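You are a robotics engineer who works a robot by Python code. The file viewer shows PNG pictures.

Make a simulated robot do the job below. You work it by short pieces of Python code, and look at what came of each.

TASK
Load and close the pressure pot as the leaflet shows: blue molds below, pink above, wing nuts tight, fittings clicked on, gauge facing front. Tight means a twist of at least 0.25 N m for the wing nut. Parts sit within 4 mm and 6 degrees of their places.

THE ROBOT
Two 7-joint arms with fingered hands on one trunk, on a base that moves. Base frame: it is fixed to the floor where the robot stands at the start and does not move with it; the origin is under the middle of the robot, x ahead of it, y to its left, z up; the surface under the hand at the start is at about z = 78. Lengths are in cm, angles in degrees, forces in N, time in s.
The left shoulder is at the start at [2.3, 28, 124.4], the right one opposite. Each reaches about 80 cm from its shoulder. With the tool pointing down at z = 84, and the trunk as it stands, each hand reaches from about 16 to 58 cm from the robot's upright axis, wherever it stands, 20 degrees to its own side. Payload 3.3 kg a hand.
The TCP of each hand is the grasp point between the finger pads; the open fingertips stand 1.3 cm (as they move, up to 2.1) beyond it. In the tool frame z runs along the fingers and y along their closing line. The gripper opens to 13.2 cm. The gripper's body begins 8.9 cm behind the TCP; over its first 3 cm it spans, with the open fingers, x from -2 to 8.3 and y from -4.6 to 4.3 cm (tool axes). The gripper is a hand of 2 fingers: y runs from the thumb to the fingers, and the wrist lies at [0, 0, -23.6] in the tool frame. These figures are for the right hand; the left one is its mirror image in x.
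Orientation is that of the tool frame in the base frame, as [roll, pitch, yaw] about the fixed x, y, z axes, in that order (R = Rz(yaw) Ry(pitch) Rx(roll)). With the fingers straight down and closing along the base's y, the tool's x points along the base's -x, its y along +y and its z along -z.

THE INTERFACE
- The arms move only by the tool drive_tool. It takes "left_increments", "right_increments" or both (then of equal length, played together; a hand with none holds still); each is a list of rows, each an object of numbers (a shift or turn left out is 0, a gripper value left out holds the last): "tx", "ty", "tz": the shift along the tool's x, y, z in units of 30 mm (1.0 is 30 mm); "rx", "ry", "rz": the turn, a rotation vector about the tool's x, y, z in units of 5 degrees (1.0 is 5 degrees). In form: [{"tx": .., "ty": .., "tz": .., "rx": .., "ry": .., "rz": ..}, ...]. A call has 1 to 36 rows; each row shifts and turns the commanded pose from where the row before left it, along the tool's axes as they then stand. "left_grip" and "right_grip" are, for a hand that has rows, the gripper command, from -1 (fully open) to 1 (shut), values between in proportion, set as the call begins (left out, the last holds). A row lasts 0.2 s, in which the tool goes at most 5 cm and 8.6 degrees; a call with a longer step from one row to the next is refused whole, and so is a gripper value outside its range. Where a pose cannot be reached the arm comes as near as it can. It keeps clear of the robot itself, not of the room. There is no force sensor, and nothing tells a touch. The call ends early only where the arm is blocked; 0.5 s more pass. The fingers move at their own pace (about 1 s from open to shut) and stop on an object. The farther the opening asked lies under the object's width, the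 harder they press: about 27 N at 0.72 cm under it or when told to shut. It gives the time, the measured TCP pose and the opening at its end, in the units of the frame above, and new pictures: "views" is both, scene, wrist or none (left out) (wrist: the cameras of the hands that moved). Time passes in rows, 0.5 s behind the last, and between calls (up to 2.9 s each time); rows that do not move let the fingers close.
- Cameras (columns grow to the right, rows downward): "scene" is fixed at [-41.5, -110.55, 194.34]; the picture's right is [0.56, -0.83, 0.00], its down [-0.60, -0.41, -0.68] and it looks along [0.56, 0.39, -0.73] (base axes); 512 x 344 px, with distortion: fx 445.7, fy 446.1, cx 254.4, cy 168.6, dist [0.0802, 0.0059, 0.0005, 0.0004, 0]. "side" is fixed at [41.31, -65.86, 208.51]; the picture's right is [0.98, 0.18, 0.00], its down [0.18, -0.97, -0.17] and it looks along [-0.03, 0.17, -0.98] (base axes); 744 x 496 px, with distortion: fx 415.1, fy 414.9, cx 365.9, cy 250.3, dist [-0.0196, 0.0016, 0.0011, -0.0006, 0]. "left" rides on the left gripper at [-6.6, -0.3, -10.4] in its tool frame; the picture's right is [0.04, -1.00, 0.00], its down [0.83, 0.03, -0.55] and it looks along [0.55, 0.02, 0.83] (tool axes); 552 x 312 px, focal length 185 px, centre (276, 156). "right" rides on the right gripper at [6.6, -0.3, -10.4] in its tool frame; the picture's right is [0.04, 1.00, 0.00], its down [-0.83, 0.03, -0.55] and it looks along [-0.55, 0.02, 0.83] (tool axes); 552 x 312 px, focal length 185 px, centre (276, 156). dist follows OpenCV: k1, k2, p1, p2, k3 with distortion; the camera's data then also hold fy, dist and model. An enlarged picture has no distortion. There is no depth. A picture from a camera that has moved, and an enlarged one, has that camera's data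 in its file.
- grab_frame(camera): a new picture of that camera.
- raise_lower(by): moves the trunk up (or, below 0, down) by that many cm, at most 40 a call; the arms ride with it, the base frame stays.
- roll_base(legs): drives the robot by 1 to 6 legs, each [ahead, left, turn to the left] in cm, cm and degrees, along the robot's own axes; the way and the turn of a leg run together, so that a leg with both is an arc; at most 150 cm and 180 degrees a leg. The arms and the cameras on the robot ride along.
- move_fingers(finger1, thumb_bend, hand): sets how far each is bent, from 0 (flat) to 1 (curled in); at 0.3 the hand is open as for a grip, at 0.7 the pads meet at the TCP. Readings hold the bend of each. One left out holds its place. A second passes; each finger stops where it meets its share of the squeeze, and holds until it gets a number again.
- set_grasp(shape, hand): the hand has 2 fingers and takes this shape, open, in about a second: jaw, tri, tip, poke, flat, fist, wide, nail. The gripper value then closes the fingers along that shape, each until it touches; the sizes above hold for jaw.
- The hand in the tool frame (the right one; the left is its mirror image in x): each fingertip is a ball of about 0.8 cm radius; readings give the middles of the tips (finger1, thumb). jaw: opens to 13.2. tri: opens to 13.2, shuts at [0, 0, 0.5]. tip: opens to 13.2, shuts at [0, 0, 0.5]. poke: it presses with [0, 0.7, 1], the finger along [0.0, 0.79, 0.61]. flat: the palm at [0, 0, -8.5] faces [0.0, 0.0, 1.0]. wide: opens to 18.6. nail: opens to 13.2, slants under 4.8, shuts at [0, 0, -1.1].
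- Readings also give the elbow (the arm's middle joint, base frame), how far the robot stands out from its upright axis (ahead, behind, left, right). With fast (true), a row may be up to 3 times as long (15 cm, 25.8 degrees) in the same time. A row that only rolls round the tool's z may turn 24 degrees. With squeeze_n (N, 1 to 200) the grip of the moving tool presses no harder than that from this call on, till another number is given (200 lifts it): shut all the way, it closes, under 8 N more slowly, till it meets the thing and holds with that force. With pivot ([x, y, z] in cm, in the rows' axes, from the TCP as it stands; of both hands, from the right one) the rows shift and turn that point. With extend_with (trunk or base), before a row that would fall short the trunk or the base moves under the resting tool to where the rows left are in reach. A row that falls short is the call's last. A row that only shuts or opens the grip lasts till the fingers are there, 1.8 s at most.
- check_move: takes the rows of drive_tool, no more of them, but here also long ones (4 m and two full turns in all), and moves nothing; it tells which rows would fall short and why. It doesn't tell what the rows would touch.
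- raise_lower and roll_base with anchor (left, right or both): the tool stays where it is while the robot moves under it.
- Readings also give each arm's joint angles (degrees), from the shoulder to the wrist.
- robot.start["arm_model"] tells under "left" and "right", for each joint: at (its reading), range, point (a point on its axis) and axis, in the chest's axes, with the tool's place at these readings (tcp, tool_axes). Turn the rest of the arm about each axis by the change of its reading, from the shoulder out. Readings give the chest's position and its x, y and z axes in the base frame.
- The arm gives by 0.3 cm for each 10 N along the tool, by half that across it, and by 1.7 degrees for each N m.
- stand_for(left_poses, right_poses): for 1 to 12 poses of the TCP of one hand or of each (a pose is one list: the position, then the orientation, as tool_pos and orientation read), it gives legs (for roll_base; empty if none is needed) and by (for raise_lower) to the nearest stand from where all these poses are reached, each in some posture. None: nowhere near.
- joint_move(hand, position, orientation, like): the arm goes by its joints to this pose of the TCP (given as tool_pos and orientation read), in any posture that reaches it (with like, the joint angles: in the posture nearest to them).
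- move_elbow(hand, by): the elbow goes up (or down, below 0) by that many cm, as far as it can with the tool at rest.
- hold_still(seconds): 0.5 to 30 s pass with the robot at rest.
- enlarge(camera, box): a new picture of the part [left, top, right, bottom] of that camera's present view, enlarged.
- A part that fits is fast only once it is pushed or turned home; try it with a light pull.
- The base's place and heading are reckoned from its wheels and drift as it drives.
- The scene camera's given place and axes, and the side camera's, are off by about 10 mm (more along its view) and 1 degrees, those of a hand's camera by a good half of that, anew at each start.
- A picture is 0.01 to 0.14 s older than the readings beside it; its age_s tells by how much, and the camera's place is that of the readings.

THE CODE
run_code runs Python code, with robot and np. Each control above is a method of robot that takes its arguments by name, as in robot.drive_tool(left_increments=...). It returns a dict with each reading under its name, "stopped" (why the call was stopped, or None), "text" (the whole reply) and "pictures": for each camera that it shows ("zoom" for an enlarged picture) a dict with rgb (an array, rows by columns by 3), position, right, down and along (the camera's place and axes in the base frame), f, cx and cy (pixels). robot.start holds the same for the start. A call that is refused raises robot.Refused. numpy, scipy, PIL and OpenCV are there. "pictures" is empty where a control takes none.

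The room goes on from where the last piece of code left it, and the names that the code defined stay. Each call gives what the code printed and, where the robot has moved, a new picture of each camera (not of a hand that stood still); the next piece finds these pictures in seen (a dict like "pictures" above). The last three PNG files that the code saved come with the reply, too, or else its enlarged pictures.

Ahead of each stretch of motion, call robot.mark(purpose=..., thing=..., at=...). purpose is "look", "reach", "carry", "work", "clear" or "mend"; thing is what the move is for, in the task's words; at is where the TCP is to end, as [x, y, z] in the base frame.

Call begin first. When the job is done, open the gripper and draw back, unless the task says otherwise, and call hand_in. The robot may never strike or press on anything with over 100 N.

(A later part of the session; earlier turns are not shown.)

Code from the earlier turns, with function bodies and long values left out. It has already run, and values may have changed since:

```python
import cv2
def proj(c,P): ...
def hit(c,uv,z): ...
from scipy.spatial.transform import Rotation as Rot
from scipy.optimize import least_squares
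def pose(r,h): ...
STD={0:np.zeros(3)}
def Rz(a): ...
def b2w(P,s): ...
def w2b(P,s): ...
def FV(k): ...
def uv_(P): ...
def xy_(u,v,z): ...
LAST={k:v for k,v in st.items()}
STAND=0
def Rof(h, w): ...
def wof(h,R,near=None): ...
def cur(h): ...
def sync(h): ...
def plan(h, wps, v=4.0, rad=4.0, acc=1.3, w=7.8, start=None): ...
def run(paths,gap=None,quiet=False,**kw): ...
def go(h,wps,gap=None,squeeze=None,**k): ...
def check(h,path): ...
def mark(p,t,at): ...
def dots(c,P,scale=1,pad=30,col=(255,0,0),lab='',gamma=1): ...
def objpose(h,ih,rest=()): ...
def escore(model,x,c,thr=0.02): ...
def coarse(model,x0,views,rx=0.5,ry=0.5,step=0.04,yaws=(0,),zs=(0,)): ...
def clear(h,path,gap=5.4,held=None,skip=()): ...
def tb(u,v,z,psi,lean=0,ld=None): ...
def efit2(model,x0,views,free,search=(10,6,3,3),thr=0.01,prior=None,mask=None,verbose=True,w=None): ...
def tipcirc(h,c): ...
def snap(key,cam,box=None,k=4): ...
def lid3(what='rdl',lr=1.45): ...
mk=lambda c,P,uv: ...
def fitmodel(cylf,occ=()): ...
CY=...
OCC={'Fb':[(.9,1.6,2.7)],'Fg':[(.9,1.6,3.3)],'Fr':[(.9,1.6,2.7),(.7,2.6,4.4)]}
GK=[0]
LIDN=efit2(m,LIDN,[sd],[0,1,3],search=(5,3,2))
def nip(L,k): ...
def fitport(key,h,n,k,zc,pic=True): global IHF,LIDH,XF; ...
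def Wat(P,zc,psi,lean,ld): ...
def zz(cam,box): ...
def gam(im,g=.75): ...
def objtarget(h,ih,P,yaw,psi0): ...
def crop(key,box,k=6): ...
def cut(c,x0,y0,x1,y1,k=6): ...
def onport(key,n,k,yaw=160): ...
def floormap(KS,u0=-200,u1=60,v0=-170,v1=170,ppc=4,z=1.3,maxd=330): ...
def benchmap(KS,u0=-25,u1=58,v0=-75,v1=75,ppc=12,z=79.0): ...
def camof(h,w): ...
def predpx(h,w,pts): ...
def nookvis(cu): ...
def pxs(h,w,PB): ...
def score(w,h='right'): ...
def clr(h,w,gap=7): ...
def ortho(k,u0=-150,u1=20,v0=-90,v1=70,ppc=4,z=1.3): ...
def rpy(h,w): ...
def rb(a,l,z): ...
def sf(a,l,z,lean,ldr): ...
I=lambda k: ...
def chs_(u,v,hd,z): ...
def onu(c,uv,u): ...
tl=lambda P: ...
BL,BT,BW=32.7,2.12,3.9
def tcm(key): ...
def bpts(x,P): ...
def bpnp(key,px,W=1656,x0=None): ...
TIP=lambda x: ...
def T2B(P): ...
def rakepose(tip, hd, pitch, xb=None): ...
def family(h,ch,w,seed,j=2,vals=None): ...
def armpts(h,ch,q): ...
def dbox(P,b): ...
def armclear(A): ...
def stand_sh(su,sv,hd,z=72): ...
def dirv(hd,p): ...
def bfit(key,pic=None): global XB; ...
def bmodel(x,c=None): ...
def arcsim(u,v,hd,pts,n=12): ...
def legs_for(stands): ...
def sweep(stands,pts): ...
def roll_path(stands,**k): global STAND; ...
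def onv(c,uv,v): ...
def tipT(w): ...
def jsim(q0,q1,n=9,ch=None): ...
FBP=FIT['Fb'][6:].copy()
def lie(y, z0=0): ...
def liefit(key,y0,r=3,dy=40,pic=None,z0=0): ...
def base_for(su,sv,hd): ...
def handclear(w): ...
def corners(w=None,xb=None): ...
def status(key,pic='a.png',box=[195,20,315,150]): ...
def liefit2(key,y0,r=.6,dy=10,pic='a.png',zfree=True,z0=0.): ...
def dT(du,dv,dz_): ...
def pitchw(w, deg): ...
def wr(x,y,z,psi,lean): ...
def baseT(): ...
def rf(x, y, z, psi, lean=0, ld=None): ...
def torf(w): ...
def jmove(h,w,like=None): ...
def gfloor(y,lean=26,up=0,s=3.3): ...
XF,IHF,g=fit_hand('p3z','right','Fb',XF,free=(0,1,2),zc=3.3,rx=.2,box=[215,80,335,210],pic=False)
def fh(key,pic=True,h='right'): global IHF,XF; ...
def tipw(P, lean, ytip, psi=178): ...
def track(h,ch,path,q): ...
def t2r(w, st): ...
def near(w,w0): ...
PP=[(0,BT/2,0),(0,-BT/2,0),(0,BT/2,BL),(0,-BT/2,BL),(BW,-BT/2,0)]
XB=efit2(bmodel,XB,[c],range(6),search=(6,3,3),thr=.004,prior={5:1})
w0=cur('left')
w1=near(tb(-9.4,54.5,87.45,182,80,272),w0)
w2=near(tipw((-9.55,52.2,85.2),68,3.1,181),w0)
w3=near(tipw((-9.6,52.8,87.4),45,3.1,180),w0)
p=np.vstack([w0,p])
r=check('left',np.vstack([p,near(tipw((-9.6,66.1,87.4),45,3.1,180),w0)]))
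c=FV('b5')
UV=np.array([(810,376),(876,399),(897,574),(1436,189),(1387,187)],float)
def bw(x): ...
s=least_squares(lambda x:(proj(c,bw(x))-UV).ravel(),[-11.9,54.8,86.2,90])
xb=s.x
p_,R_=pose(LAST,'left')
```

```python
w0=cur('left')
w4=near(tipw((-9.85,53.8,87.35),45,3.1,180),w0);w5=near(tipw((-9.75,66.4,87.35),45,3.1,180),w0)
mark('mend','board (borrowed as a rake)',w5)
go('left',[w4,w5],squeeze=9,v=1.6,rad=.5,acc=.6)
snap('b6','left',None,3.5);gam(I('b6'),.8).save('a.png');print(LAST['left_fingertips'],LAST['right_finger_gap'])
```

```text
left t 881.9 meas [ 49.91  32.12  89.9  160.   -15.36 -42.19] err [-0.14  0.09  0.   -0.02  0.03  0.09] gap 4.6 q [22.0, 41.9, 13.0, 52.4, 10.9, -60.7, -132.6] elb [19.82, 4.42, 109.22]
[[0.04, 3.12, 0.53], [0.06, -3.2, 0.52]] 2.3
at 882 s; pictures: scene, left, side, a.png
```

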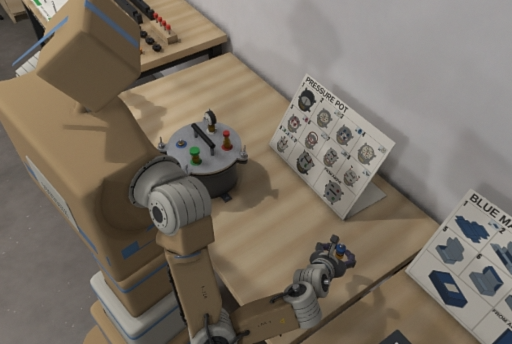

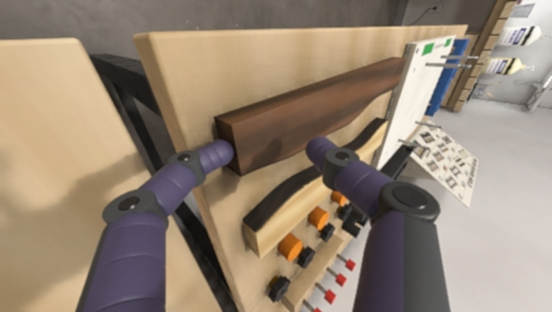

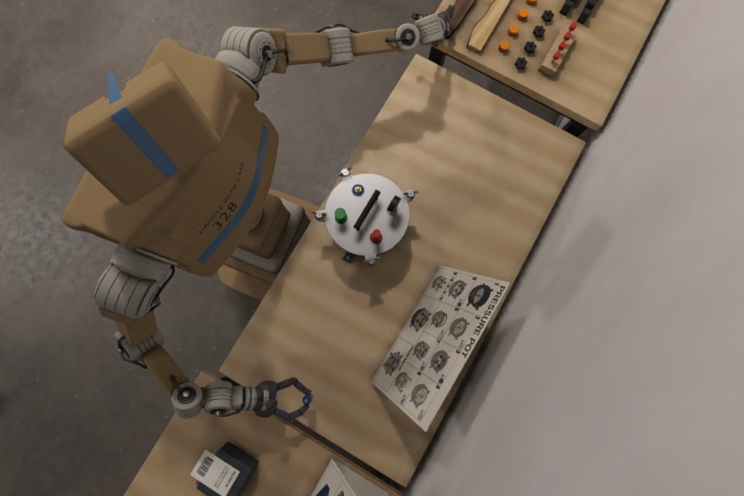

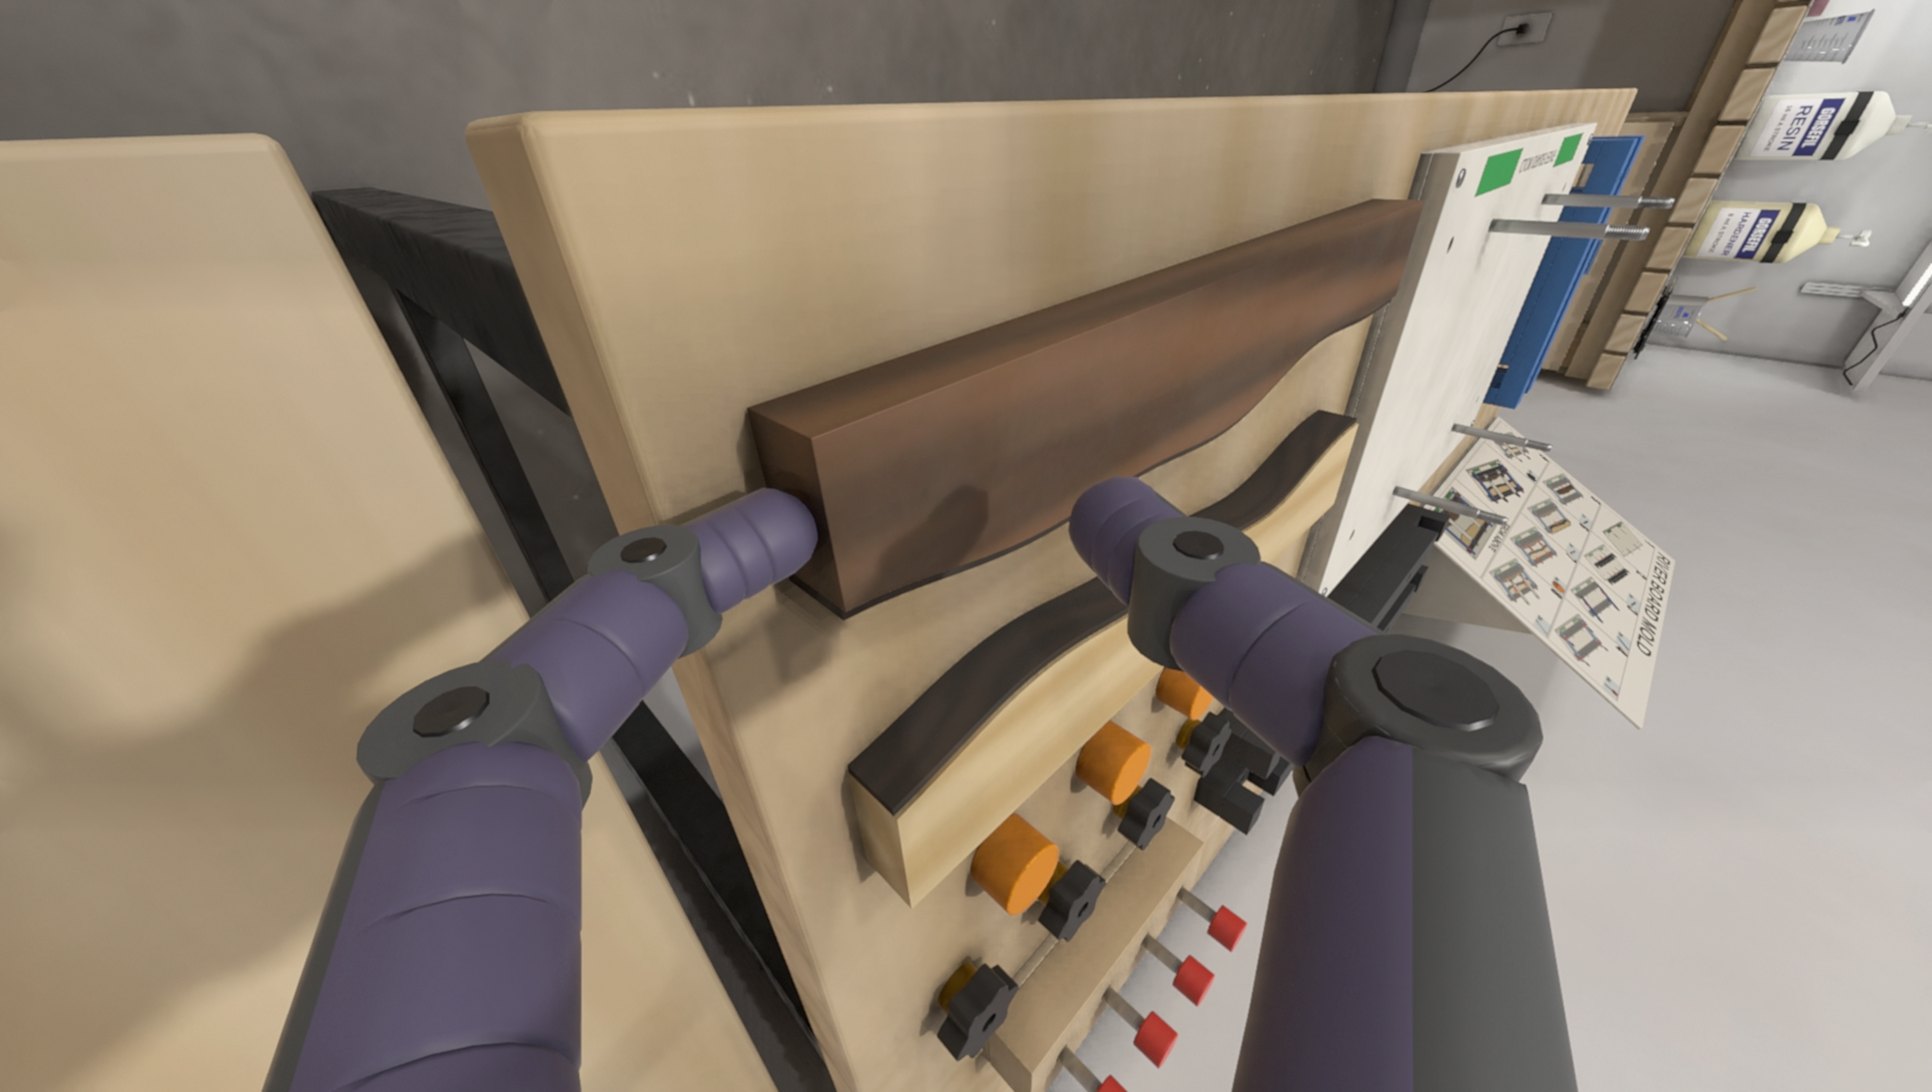

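```python
c=FV('b6');UV=np.array([(749,409),(812,438),(846,617),(1421,201),(1373,199)],float)
s=least_squares(lambda x:(proj(c,bw(x))-UV).ravel(),[-11.9,67,86.2,90]);print('board',s.x.round(2),s.fun.round(1),uv_(hit(c,np.array([528.,118]),s.x[2])).round(2))
qr=np.array(LAST['right_joint angles']);wR=torf(cur('right'));res=[]
for u in(-50,-57):
 for v in(-10,0,10):
  for hd in(0,8):
   for ps in(15,30,45):
    ch=chs_(u,v,hd,128);P0=np.array([u,v,0])+Rz(hd)@wR[:3];w_=tb(*P0,wR[3]+hd,58,wR[3]+hd+180)
    P_=plan('right',[tb(-9,-9,105,ps,58,ps+180),tb(-5.8,4.8,103,ps,58,ps+180),tb(-5.8,4.8,97,ps,58,ps+180)],start=w_)
    mm,E,Q=track('right',ch,P_,qr)
    if E<.1: res.append((round(mm),u,v,hd,ps,Q[-1].round(0).astype(int).tolist(),P0.round(0).tolist()))
for r_ in sorted(res,reverse=True): print(r_)
```

```text
board [-11.79  67.13  85.98  90.92] [-0.4 -1.6 -0.2 -0.7  2.1  2.9 -0.2 -0.5 -3.  -0.3] [-16.38  65.07  85.98]
(15, -57, -10, 8, 30, [48, 0, -76, 81, 7, -61, 145], [-11.0, -46.0, 89.0])
(14, -57, 0, 0, 15, [49, 2, -84, 87, 18, -70, 147], [-17.0, -42.0, 89.0])
(11, -57, -10, 0, 45, [38, -9, -51, 72, -14, -43, 121], [-17.0, -52.0, 89.0])
(11, -57, -10, 0, 30, [43, -11, -69, 70, 8, -53, 132], [-17.0, -52.0, 89.0])
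(9, -50, -10, 0, 30, [52, -6, -90, 86, 6, -66, 157], [-10.0, -52.0, 89.0])
(8, -57, -10, 8, 45, [36, 0, -51, 83, -12, -49, 126], [-11.0, -46.0, 89.0])
(7, -57, 10, 8, 45, [17, 17, -12, 107, -51, -43, 133], [-11.0, -26.0, 89.0])
(7, -57, 0, 0, 30, [40, 8, -64, 92, -2, -56, 137], [-17.0, -42.0, 89.0])
(5, -57, 10, 0, 45, [25, 11, -20, 97, -50, -41, 129], [-17.0, -32.0, 89.0])
(5, -57, 0, 0, 45, [30, 2, -36, 89, -31, -46, 122], [-17.0, -42.0, 89.0])
(3, -57, 0, 8, 45, [24, 9, -31, 99, -30, -50, 125], [-11.0, -36.0, 89.0])
(2, -50, 10, 0, 45, [13, 12, -18, 114, -54, -47, 133], [-10.0, -32.0, 89.0])
(2, -57, 10, 0, 30, [22, 14, -36, 104, -19, -54, 127], [-17.0, -32.0, 89.0])
(1, -57, 0, 8, 15, [57, 12, -90, 96, 5, -78, 171], [-11.0, -36.0, 89.0])
(0, -50, 10, 0, 15, [66, 20, -116, 116, 38, -81, 158], [-10.0, -32.0, 89.0])
(0, -50, 0, 0, 15, [59, 4, -101, 101, 12, -84, 171], [-10.0, -42.0, 89.0])
(0, -50, -10, 8, 30, [58, 2, -94, 94, 1, -74, 172], [-4.0, -46.0, 89.0])
(0, -57, -10, 0, 15, [43, -23, -76, 57, 32, -59, 126], [-17.0, -52.0, 89.0])
at 882 s; pictures: none, as the robot has not moved
```

```python
w0=cur('left');w1=w0+dT(0,-3,1.5);w2=near(tb(-13,52,99,180,30,270),w0)
p=plan('left',[w1,w2],v=3.5,rad=2);r=check('left',p);assert 'every row' in r['text']
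mark('clear','board (borrowed as a rake)',w2)
run({'left':p},squeeze_n=9)
for (u,v,hd,ps) in[(-60,4,0,20),(-60,0,3,20),(-62,0,5,25),(-60,-4,8,25),(-64,4,0,15)]:
    ch=chs_(u,v,hd,128);P0=np.array([u,v,0])+Rz(hd)@wR[:3];w_=tb(*P0,wR[3]+hd,58,wR[3]+hd+180)
    P_=plan('right',[tb(-10,-20,102,ps,58,ps+180),tb(-8,-5,104.5,ps,58,ps+180),tb(-5.8,4.8,103,ps,58,ps+180),tb(-5.8,4.8,97,ps,58,ps+180)],start=w_)
    mm,E,Q=track('right',ch,P_,qr);print(u,v,hd,ps,round(mm),round(E,2),Q[-1].round(0),P0.round(0))
    clear('right',P_[:-3],gap=2.3,held=np.array([np.r_[IHF[0]+IHF[1]@[0,0,1.],1.5]]))
```

```text
check 8 every row is in reach
left fingertips at the last pose, as now bent (base frame): [[40.5, 15.5, 97.0], [42.3, 20.7, 100.2]]
left t 883.9 meas [ 41.27  17.81  99.03 160.   -10.29 -28.28] err [-0.18 -0.07  0.03 -0.02 -0.03 -0.09] gap 4.59 q [6.0, 36.9, 24.3, 106.5, 17.3, -110.9, -140.3] elb [13.84, 4.38, 106.23]
-60 4 0 20 17 0.02 [ 45.  10. -70.  90.   4. -60. 145.] [-20. -38.  89.]
clear {'pot': (3.0, 24, [-6.0, 4.0, 103.0]), 'handle': (3.8, 24, [-6.0, 4.0, 103.0]), 'nutFR': (3.8, 24, [-8.0, -7.0, 104.0]), 'nutFL': (4.9, 24, [-6.0, 4.0, 103.0]), 'Fg': (1.3, 24, [-8.0, -4.0, 104.0])}
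-60 0 3 20 18 0.02 [ 50.   7. -77.  86.   5. -63. 152.] [-18. -40.  89.]
clear {'pot': (3.1, 24, [-6.0, 4.0, 103.0]), 'handle': (3.9, 24, [-6.0, 4.0, 103.0]), 'nutFR': (3.8, 24, [-8.0, -8.0, 104.0]), 'Fg': (1.2, 24, [-8.0, -4.0, 104.0])}
-62 0 5 25 17 0.02 [ 42.   8. -63.  85.   2. -57. 139.] [-18. -38.  89.]
clear {'pot': (3.0, 24, [-6.0, 4.0, 103.0]), 'handle': (3.8, 24, [-6.0, 4.0, 103.0]), 'nutFR': (3.8, 24, [-8.0, -7.0, 104.0]), 'nutFL': (4.9, 24, [-6.0, 4.0, 103.0]), 'Fg': (1.3, 24, [-8.0, -4.0, 104.0])}
-60 -4 8 25 13 0.01 [ 51.   9. -77.  86.   2. -62. 155.] [-14. -40.  89.]
clear {'pot': (3.0, 24, [-6.0, 4.0, 103.0]), 'handle': (3.8, 24, [-6.0, 4.0, 103.0]), 'nutFR': (3.8, 24, [-8.0, -7.0, 104.0]), 'nutFL': (4.9, 24, [-6.0, 4.0, 103.0]), 'Fg': (1.3, 24, [-8.0, -4.0, 104.0])}
-64 4 0 15 25 0.02 [ 45.   3. -65.  77.   9. -58. 137.] [-24. -38.  89.]
clear {'pot': (3.2, 24, [-6.0, 3.0, 103.0]), 'handle': (3.9, 24, [-6.0, 3.0, 103.0]), 'nutFR': (3.7, 24, [-8.0, -8.0, 104.0]), 'Fg': (1.1, 24, [-8.0, -4.0, 104.0])}
at 884 s; pictures: scene, left, side
```

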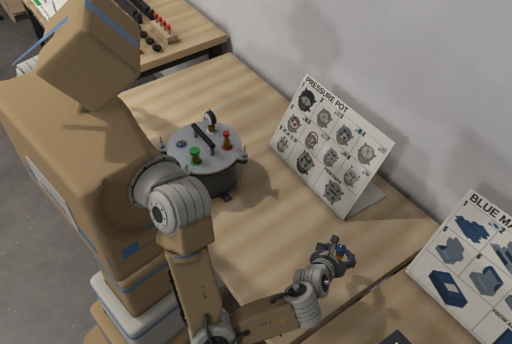

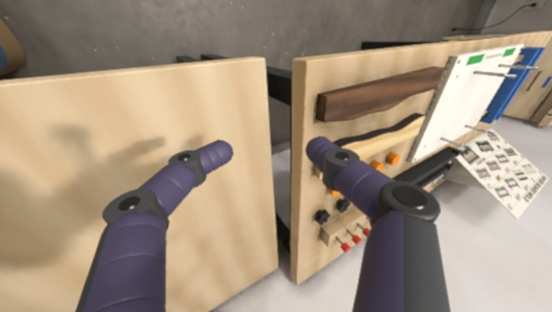

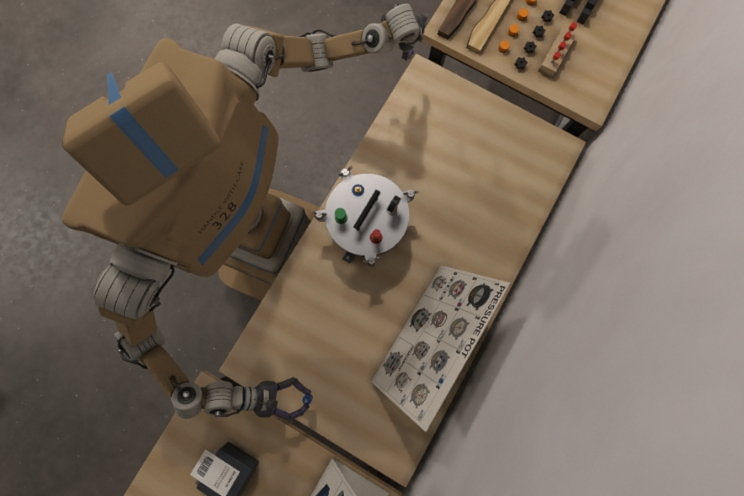

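```python
mark('carry','blue fitting',tb(-5.8,4.8,97.3,15))
roll_path([(-62,3,0)])
def fh(key,pic=True,h='right'):
    global XF,IHF
    c=snap(key,h,[215,80,335,210],6);m=fitmodel(CY['Fb'],OCC['Fb']);GK[0]+=1
    def ihof(y):
        y=y-5;R=Rot.from_rotvec([0,y[3],y[4]],degrees=True).as_matrix()@IHF[1];G=IHF[0]+IHF[1]@[0,0,3.3]+y[:3];return (G-R@[0,0,3.3],R)
    def mdl(y,c_=None): return m(objpose(h,ihof(y),FBP),c)
    best=max((escore(mdl,5+np.array([i,j,k,a,0.]),c),i,j,k,a) for i in np.arange(-.2,.21,.1) for j in(-.08,0,.08) for k in np.arange(-.2,.21,.1) for a in np.arange(-6,6.1,2))
    y=efit2(mdl,5+np.r_[best[1:],0.],[c],range(5),search=(8,5,3,2),thr=.006)
    if pic: dots(c,np.vstack([mdl(y,c)[0],tipcirc(h,c)[::2]]),800,pad=40,gamma=.8).save('a.png')
    IHF=ihof(y);XF=objpose(h,IHF,FBP)
    print(key,'body middle in tool',(IHF[0]+IHF[1]@[0,0,3.3]).round(2),'axis',IHF[1][:,2].round(3),'change',(y-5).round(2),'tips',LAST[h+'_fingertips'],LAST[h+'_finger_gap'])
fh('q0z')
def fup(P,ps=15):   # tool waypoint: fitting upright, bottom at world P
    w=tb(0,0,0,ps,58,ps+180);R=Rof('right',w[3:]);ax=R@IHF[1][:,2];v=np.cross(ax,[0,0,1.]);R=Rot.from_rotvec(v/np.linalg.norm(v)*np.arcsin(np.linalg.norm(v))).as_matrix()@R
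    return np.r_[w2b(P,STAND)-R@IHF[0],wof('right',R,cur('right')[3])]
Kb=nip(LIDN,'b');print(Kb,uv_(Kb))
wh=fup(Kb+[0,0,6.5]);print(wh.round(1),torf(wh).round(1))
p=plan('right',[near(tb(-14,-22,101,15,58,195),cur('right')),near(tb(-9,-5,106,15,58,195),cur('right')),wh],v=4);r=check('right',np.vstack([p,fup(Kb+[0,0,.3])]))
clear('right',p,gap=2.3,held=np.array([np.r_[IHF[0]+IHF[1]@[0,0,1.],1.5]]))
```

```text
legs [[-25.95, 22.23, -8.18]]
None [-21.31, -10.94, -20.4] base at [-62.1   3.5   0. ] heading -0.4
left t 886.7 meas [ 30.21  39.58  99.01 152.03 -14.07 -26.27] err [0. 0. 0. 0. 0. 0.] gap 4.59 q [6.3, 36.8, 24.6, 106.3, 17.3, -111.0, -140.6] elb [1.48, 29.89, 105.91]
right t 886.7 meas [  2.4  -64.58  89.08  -4.67 -57.79   4.91] err [0. 0. 0. 0. 0. 0.] gap 2.3 q [-17.1, 24.8, 31.3, 104.5, -52.2, -17.3, 121.0] elb [-38.75, -49.37, 102.84]
efit n [214] med 0.57 inl 0.67
q0z body middle in tool [-0.02  0.05  0.39] axis [ 0.848  0.004 -0.53 ] change [ 0.05  0.01 -0.08  0.99  0.22] tips [[0.0, 1.82, 0.4], [0.02, -1.94, 0.41]] 2.3
[ 32.14408827 -29.69854403  93.16649989] [-5.88115095  4.70896949 93.16649989]
[ 31.7 -28.9 103.2  -4.8 -57.7   5.2] [ 55.9   1.6 103.2  15.6  58.  195.2]
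check 17 every row is in reach
right fingertips at the last pose, as now bent (base frame): [[31.9, -31.0, 96.7], [32.2, -27.2, 96.8]]
clear {'pot': (3.4, 24, [-6.0, 5.0, 103.0]), 'handle': (4.2, 24, [-6.0, 5.0, 103.0]), 'nutFR': (4.2, 24, [-11.0, -12.0, 104.0]), 'nutFL': (4.8, 24, [-6.0, 5.0, 103.0]), 'Fg': (2.7, 24, [-9.0, -5.0, 105.0])}
at 887 s; pictures: scene, right, left, side, a.png
```

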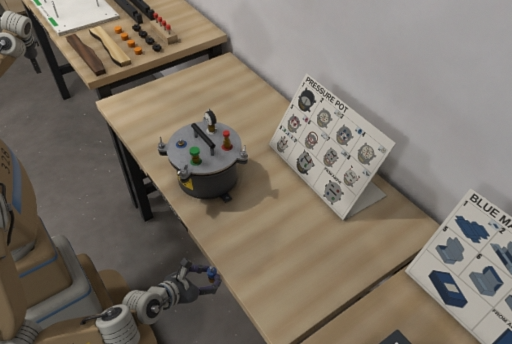

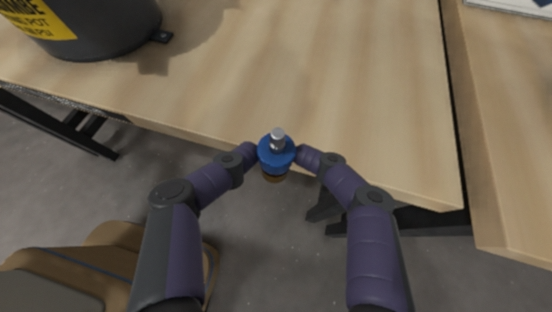

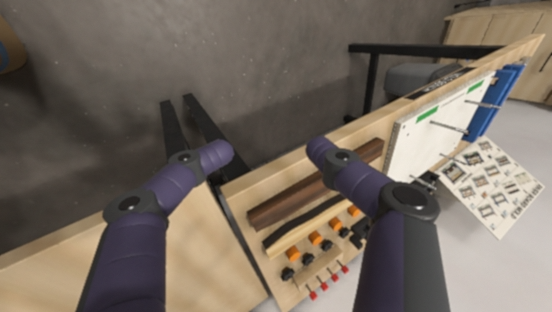

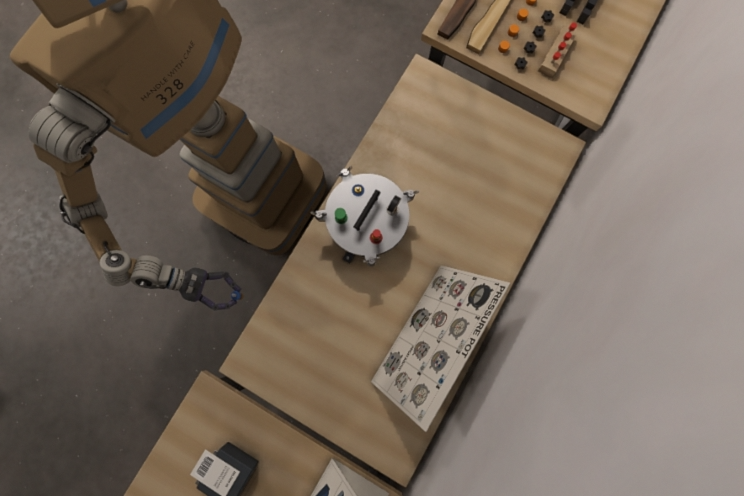

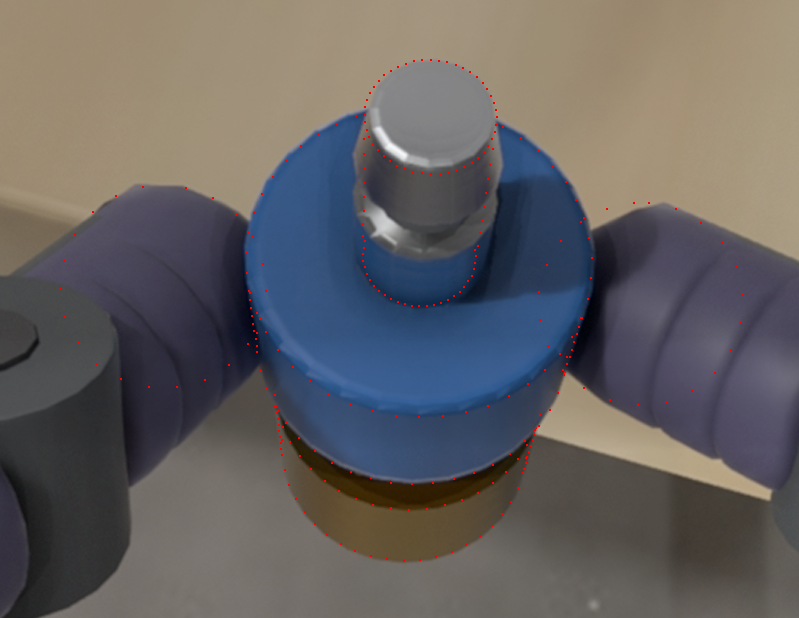

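```python
run({'right':p},squeeze_n=9)
snap('q1','right',None,3.5);c=FV('q1');m=lid3('rdl',1.4)
dots(c,m(LIDN,c)[0],1500,pad=10,gamma=.8).save('a.png')
```

```text
right t 890.4 meas [ 31.83 -29.02 103.17  -5.01 -57.77   5.19] err [ 0.17 -0.09 -0.02 -0.16 -0.03 -0.01] gap 2.3 q [49.8, 4.6, -64.5, 90.5, -1.2, -71.3, 146.9] elb [-7.1, -46.18, 110.26]
at 890 s; pictures: scene, right, side, a.png
```

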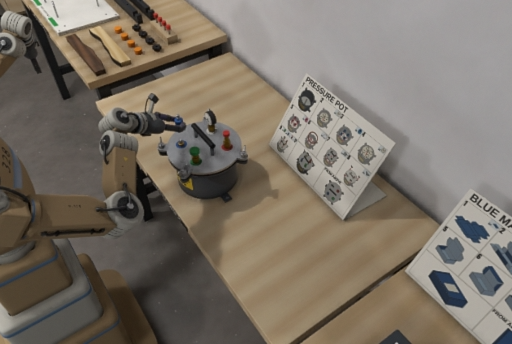

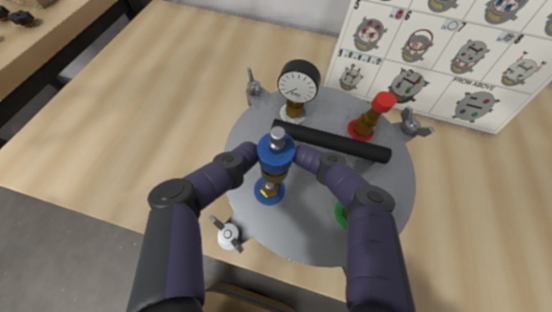

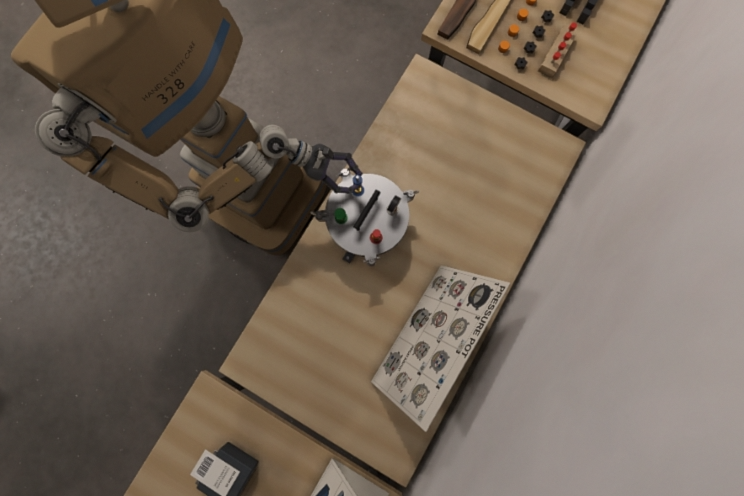

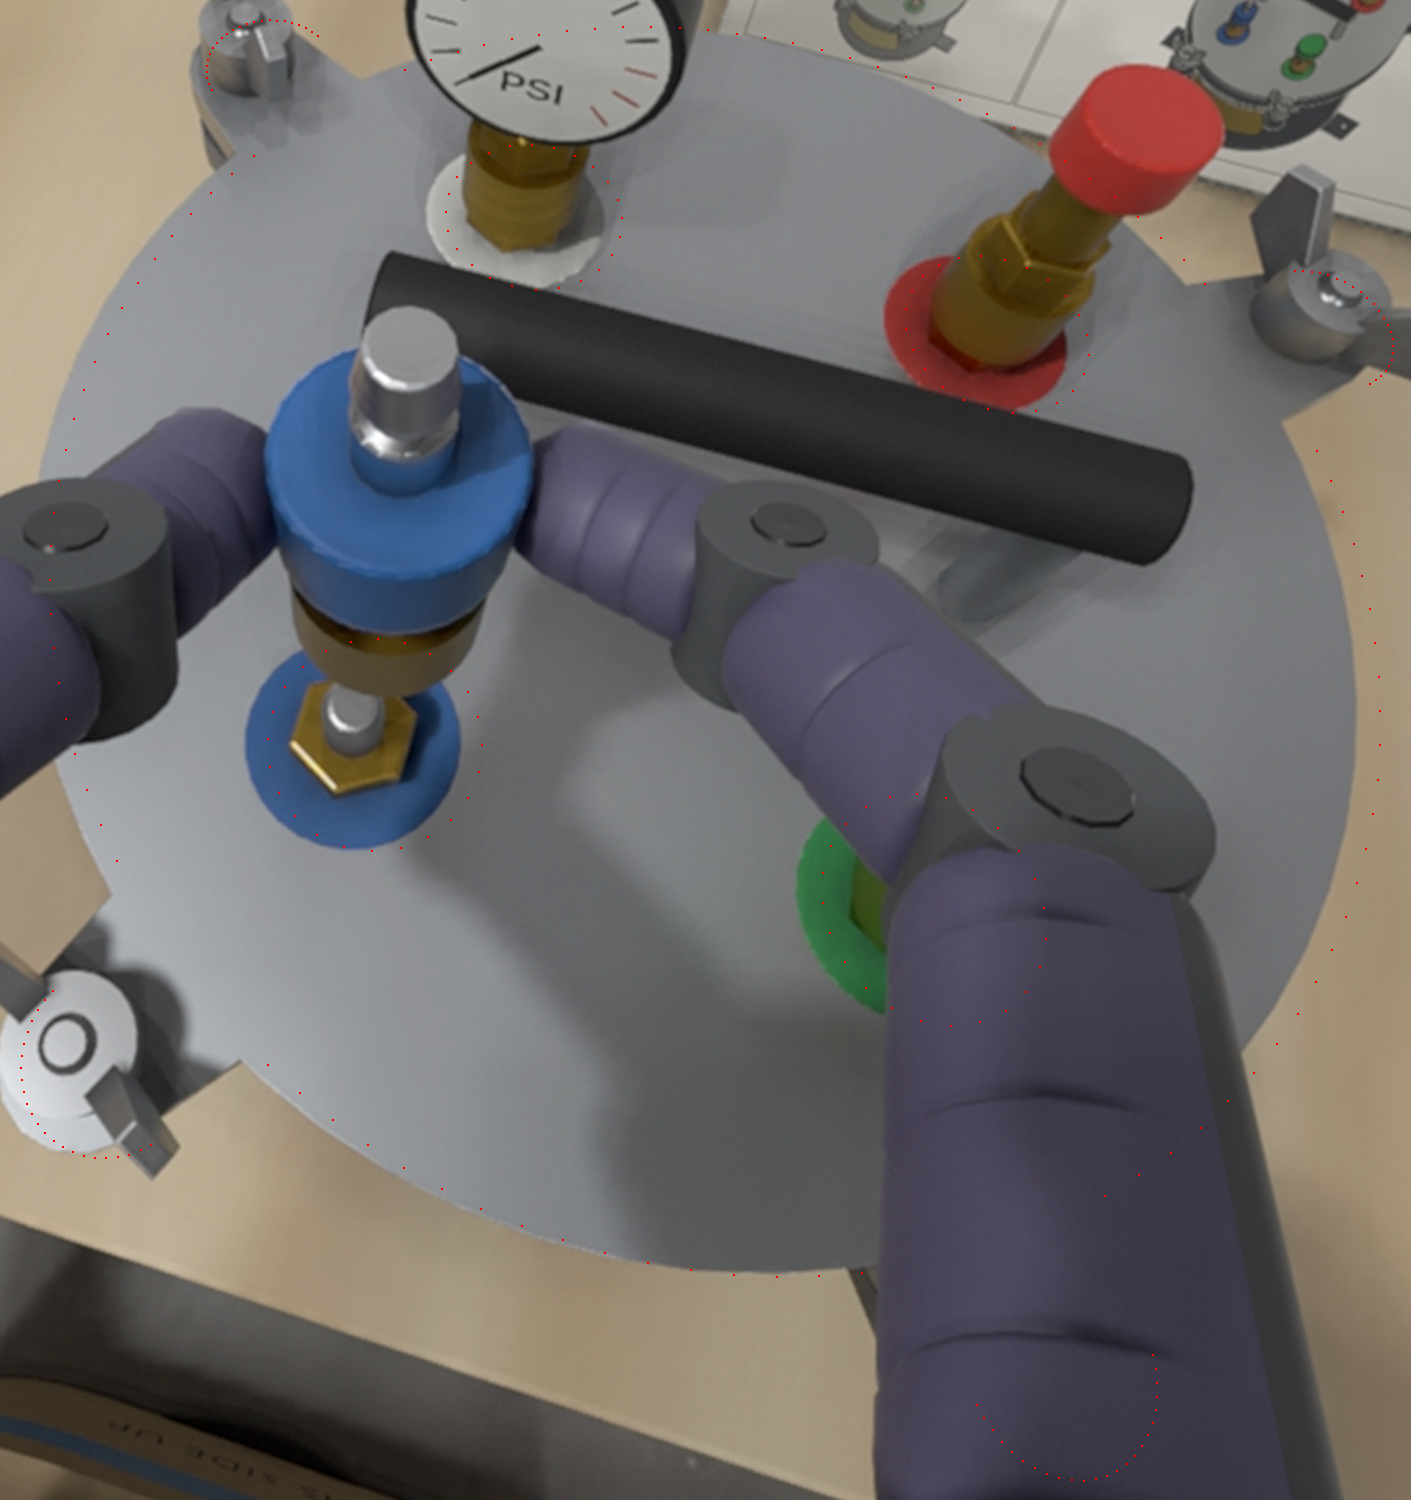

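```python
def lidfit(key,L0,rx=.64,pic='b.png'):
    c=FV(key);m=lid3('rd',1.4);Pc=proj(c,fitmodel(CY['Fb'],OCC['Fb'])(XF,c)[0]);hull=cv2.convexHull(Pc.astype(np.float32))
    def mk3(c,P,uv): return mk(c,P,uv)&np.array([cv2.pointPolygonTest(hull,(float(a),float(b)),True)<-6 for a,b in np.nan_to_num(uv)])
    P0,T0=m(L0,c);keep=mk3(c,P0,proj(c,P0))
    y=coarse(lambda q:tuple(a[keep] for a in m(q,c)),L0,[c],rx=rx,ry=rx,step=.08,zs=(-.15,0,.15))
    L=efit2(m,y,[c],[0,1,2,3,4,5],search=(8,5,3,3),prior={3:.4,4:.3,5:.3},mask=mk3)
    P=m(L,c)[0];P=P[mk3(c,P,proj(c,P))]
    if pic: dots(c,P,1200,pad=10,gamma=.8).save(pic)
    print('lid',L[:6].round(2),'port shift',(nip(L,'b')-nip(LIDN,'b')).round(2),'bottom - port',(XF[:3]-nip(L,'b')).round(2),'tilt',XF[4:6].round(1));return L
fh('q1z');L1=lidfit('q1',LIDN)
```

```text
efit n [220] med 0.59 inl 0.68
q1z body middle in tool [-0.01  0.03  0.42] axis [ 0.853  0.006 -0.521] change [ 0.01 -0.02  0.03 -0.61  0.09] tips [[0.0, 1.82, 0.4], [0.02, -1.94, 0.41]] 2.3
efit n [120] med 0.29 inl 0.85
lid [ 36.01 -35.82  93.14  69.93  -0.04   0.07] port shift [ 0.07  0.4  -0.04] bottom - port [ 0.09 -0.46  6.51] tilt [ 0.6 -0.3]
at 890 s; pictures: a.png, b.png
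```

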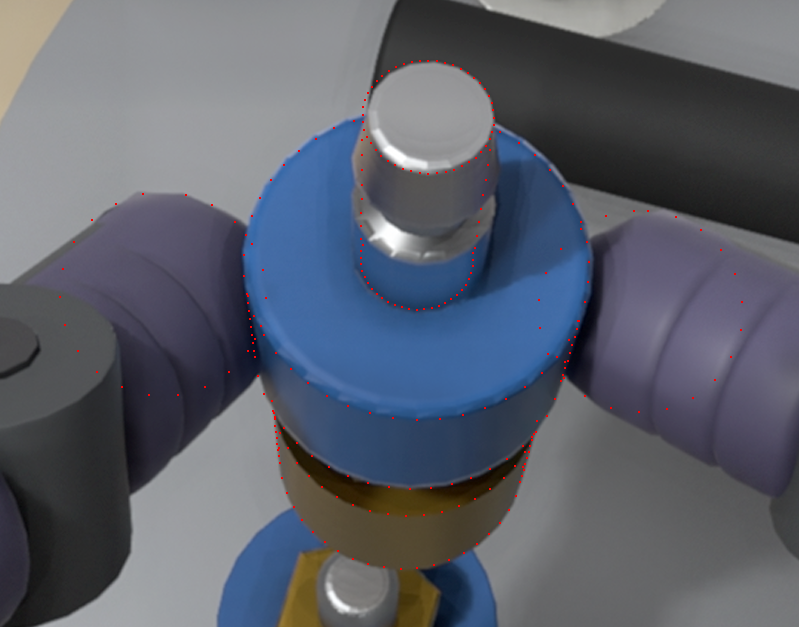

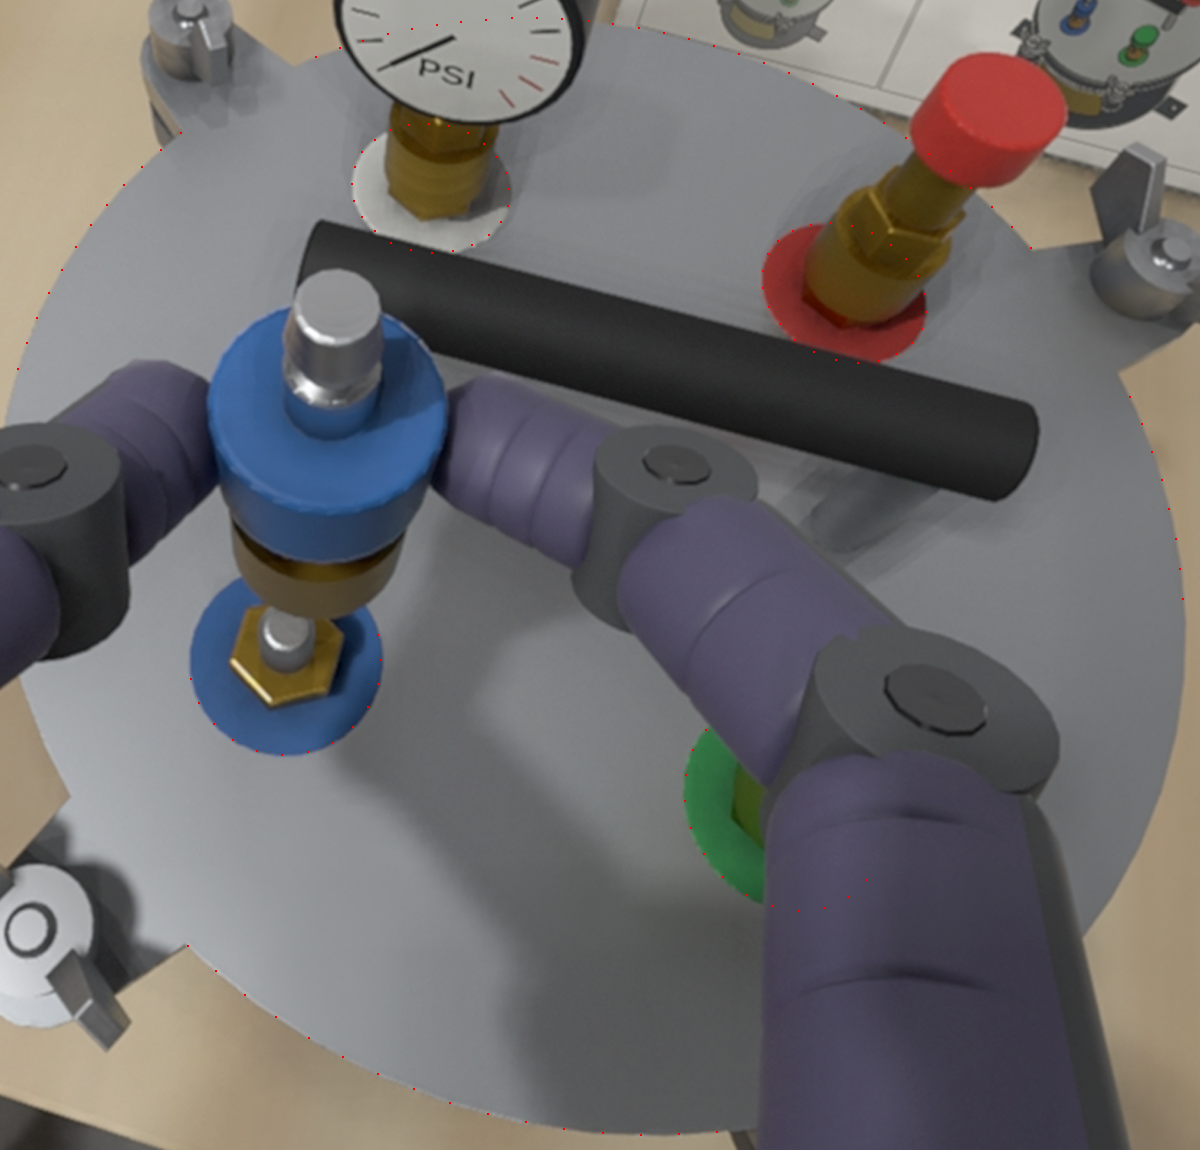

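```python
STD[STAND]=STD[STAND].copy();STD[STAND][:2]-=(nip(L1,'b')-nip(LIDN,'b'))[:2]
sync('right');wh2=fup(Kb+[0,0,2.5]);print((wh2-cur('right')).round(2))
go('right',[wh2+[0,0,1.2,0,0,0],wh2],squeeze=9,v=1.6,rad=.6)
fh('q2z');snap('q2','right',None,4);L2=lidfit('q2',LIDN,rx=.24)
```

```text
[-0.13  0.48 -3.98  0.21 -0.57  0.11]
right t 892.4 meas [ 31.54 -28.51  99.12  -4.7  -57.86   5.33] err [-0.16  0.03 -0.07  0.11  0.48  0.02] gap 2.3 q [49.0, 4.8, -72.1, 86.4, 7.6, -66.9, 145.5] elb [-7.34, -46.04, 109.68]
efit n [209] med 0.64 inl 0.67
q2z body middle in tool [-0.01  0.02  0.41] axis [ 0.856  0.002 -0.518] change [ 0.   -0.   -0.   -0.24 -0.28] tips [[0.0, 1.82, 0.4], [0.02, -1.94, 0.41]] 2.3
efit n [111] med 0.25 inl 0.89
lid [ 35.89 -36.18  93.    70.13   0.08  -0.11] port shift [-0.07  0.02 -0.15] bottom - port [-0.13 -0.01  2.58] tilt [0.7 0.3]
at 892 s; pictures: scene, right, side, a.png, b.png
```

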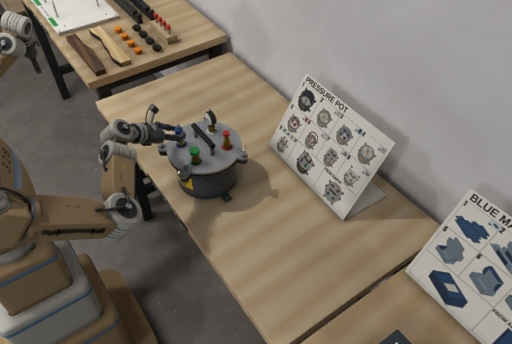

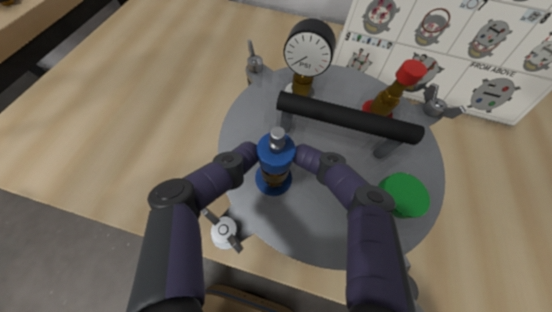

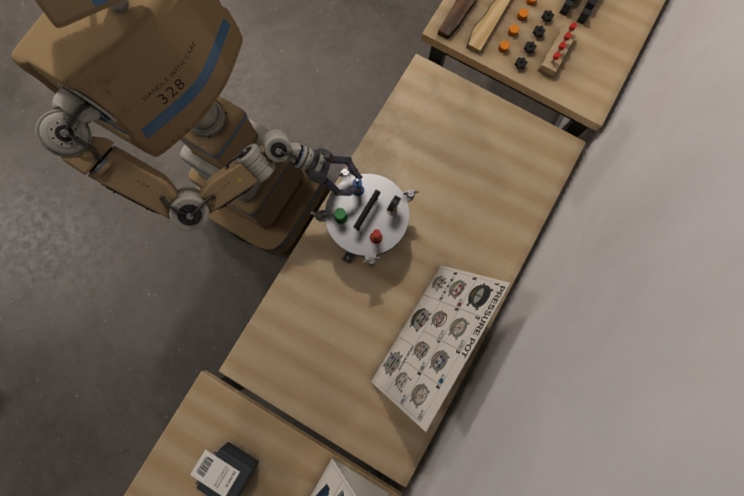

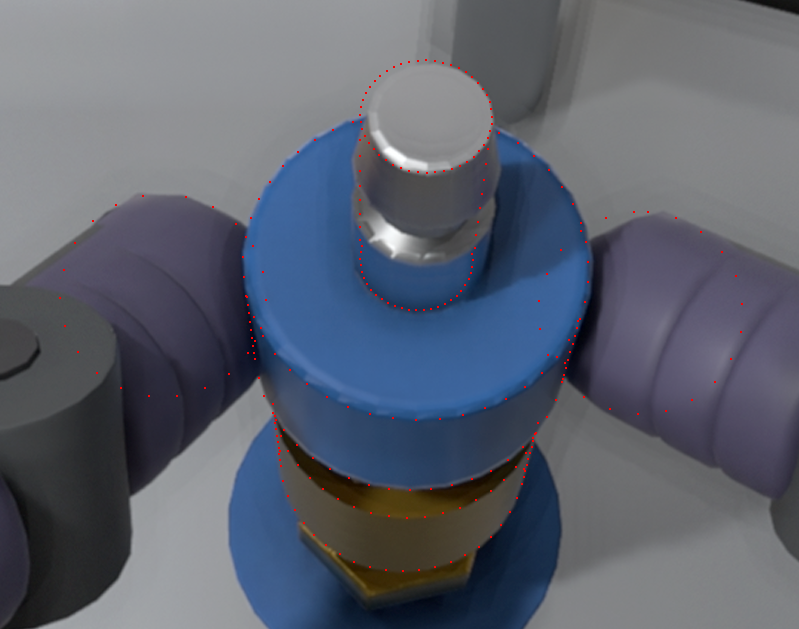

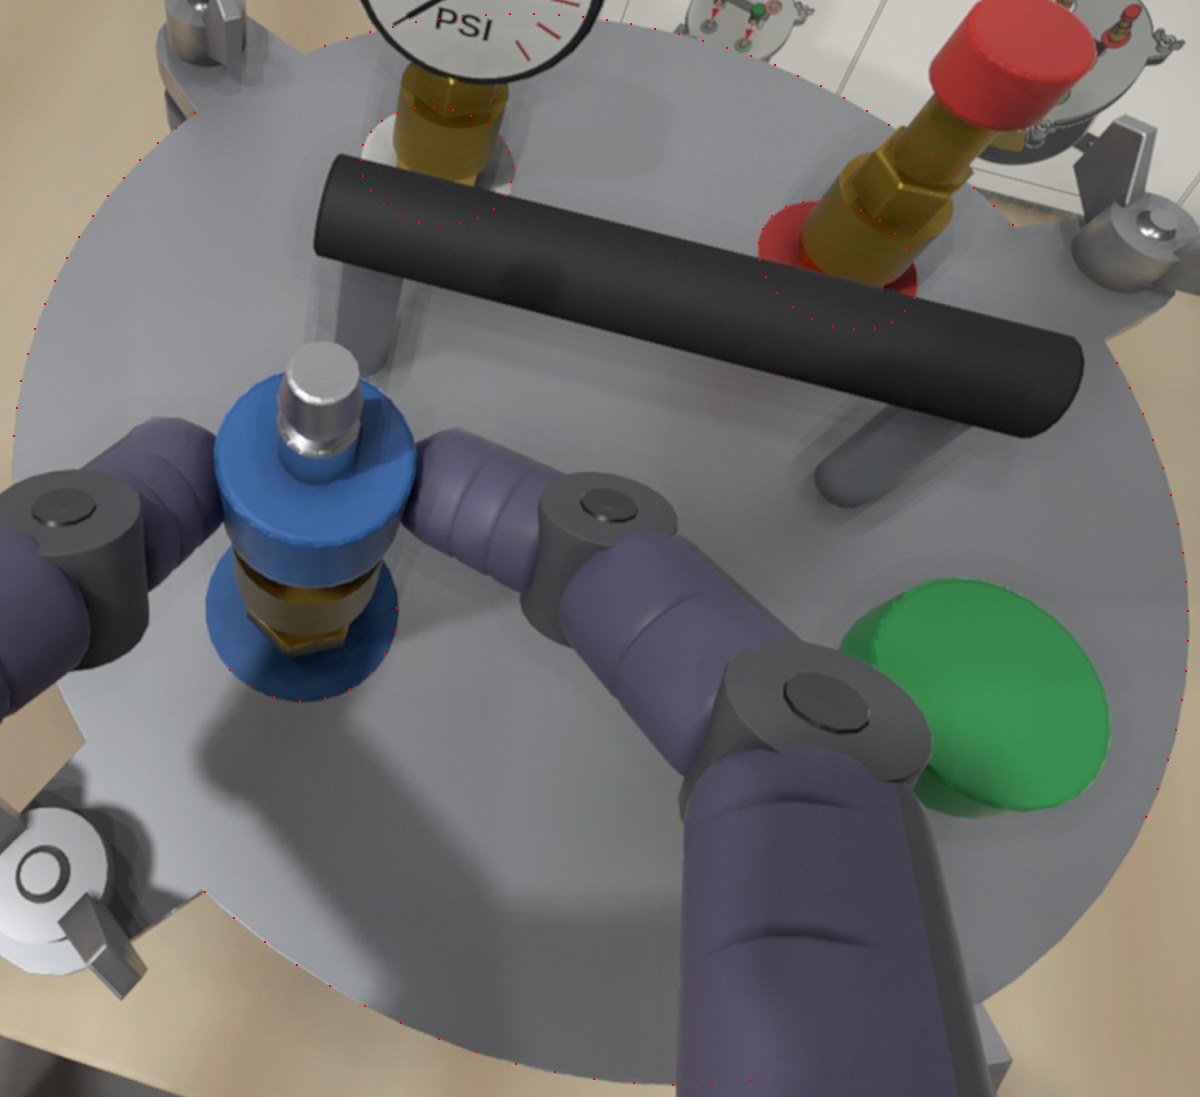

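```python
d=XF[:3]-nip(L2,'b');w0=cur('right');dxy=np.r_[Rz(-STD[STAND][2])@np.r_[-d[:2],0],0,0,0]
w1=w0+dxy+[0,0,-.15,0,0,0];w2=w0+dxy+[0,0,-1.5,0,0,0]
mark('carry','blue fitting',w2)
go('right',[w1,w2],squeeze=9,v=.4,rad=.05)
fh('q3z');snap('q3','right',None,4);L3=lidfit('q3',LIDN,rx=.24)
```

```text
right t 893.7 meas [ 31.84 -28.59  97.68  -4.88 -58.16   5.28] err [ 0.01 -0.05 -0.01 -0.07  0.18 -0.03] gap 2.19 q [48.6, 4.8, -74.4, 84.1, 10.0, -64.2, 145.7] elb [-7.46, -45.9, 109.3]
efit n [214] med 0.68 inl 0.65
q3z body middle in tool [-0.07  0.01  0.47] axis [ 0.86  0.   -0.51] change [-0.07 -0.01  0.06 -0.51 -0.11] tips [[-0.04, 1.7, 0.39], [0.0, -1.7, 0.39]] 2.19
efit n [108] med 0.26 inl 0.89
lid [ 36.05 -36.28  93.08  70.11   0.1   -0.07] port shift [ 0.1  -0.08 -0.07] bottom - port [0.   0.03 0.98] tilt [1.  0.2]
at 894 s; pictures: scene, right, side, a.png, b.png
```

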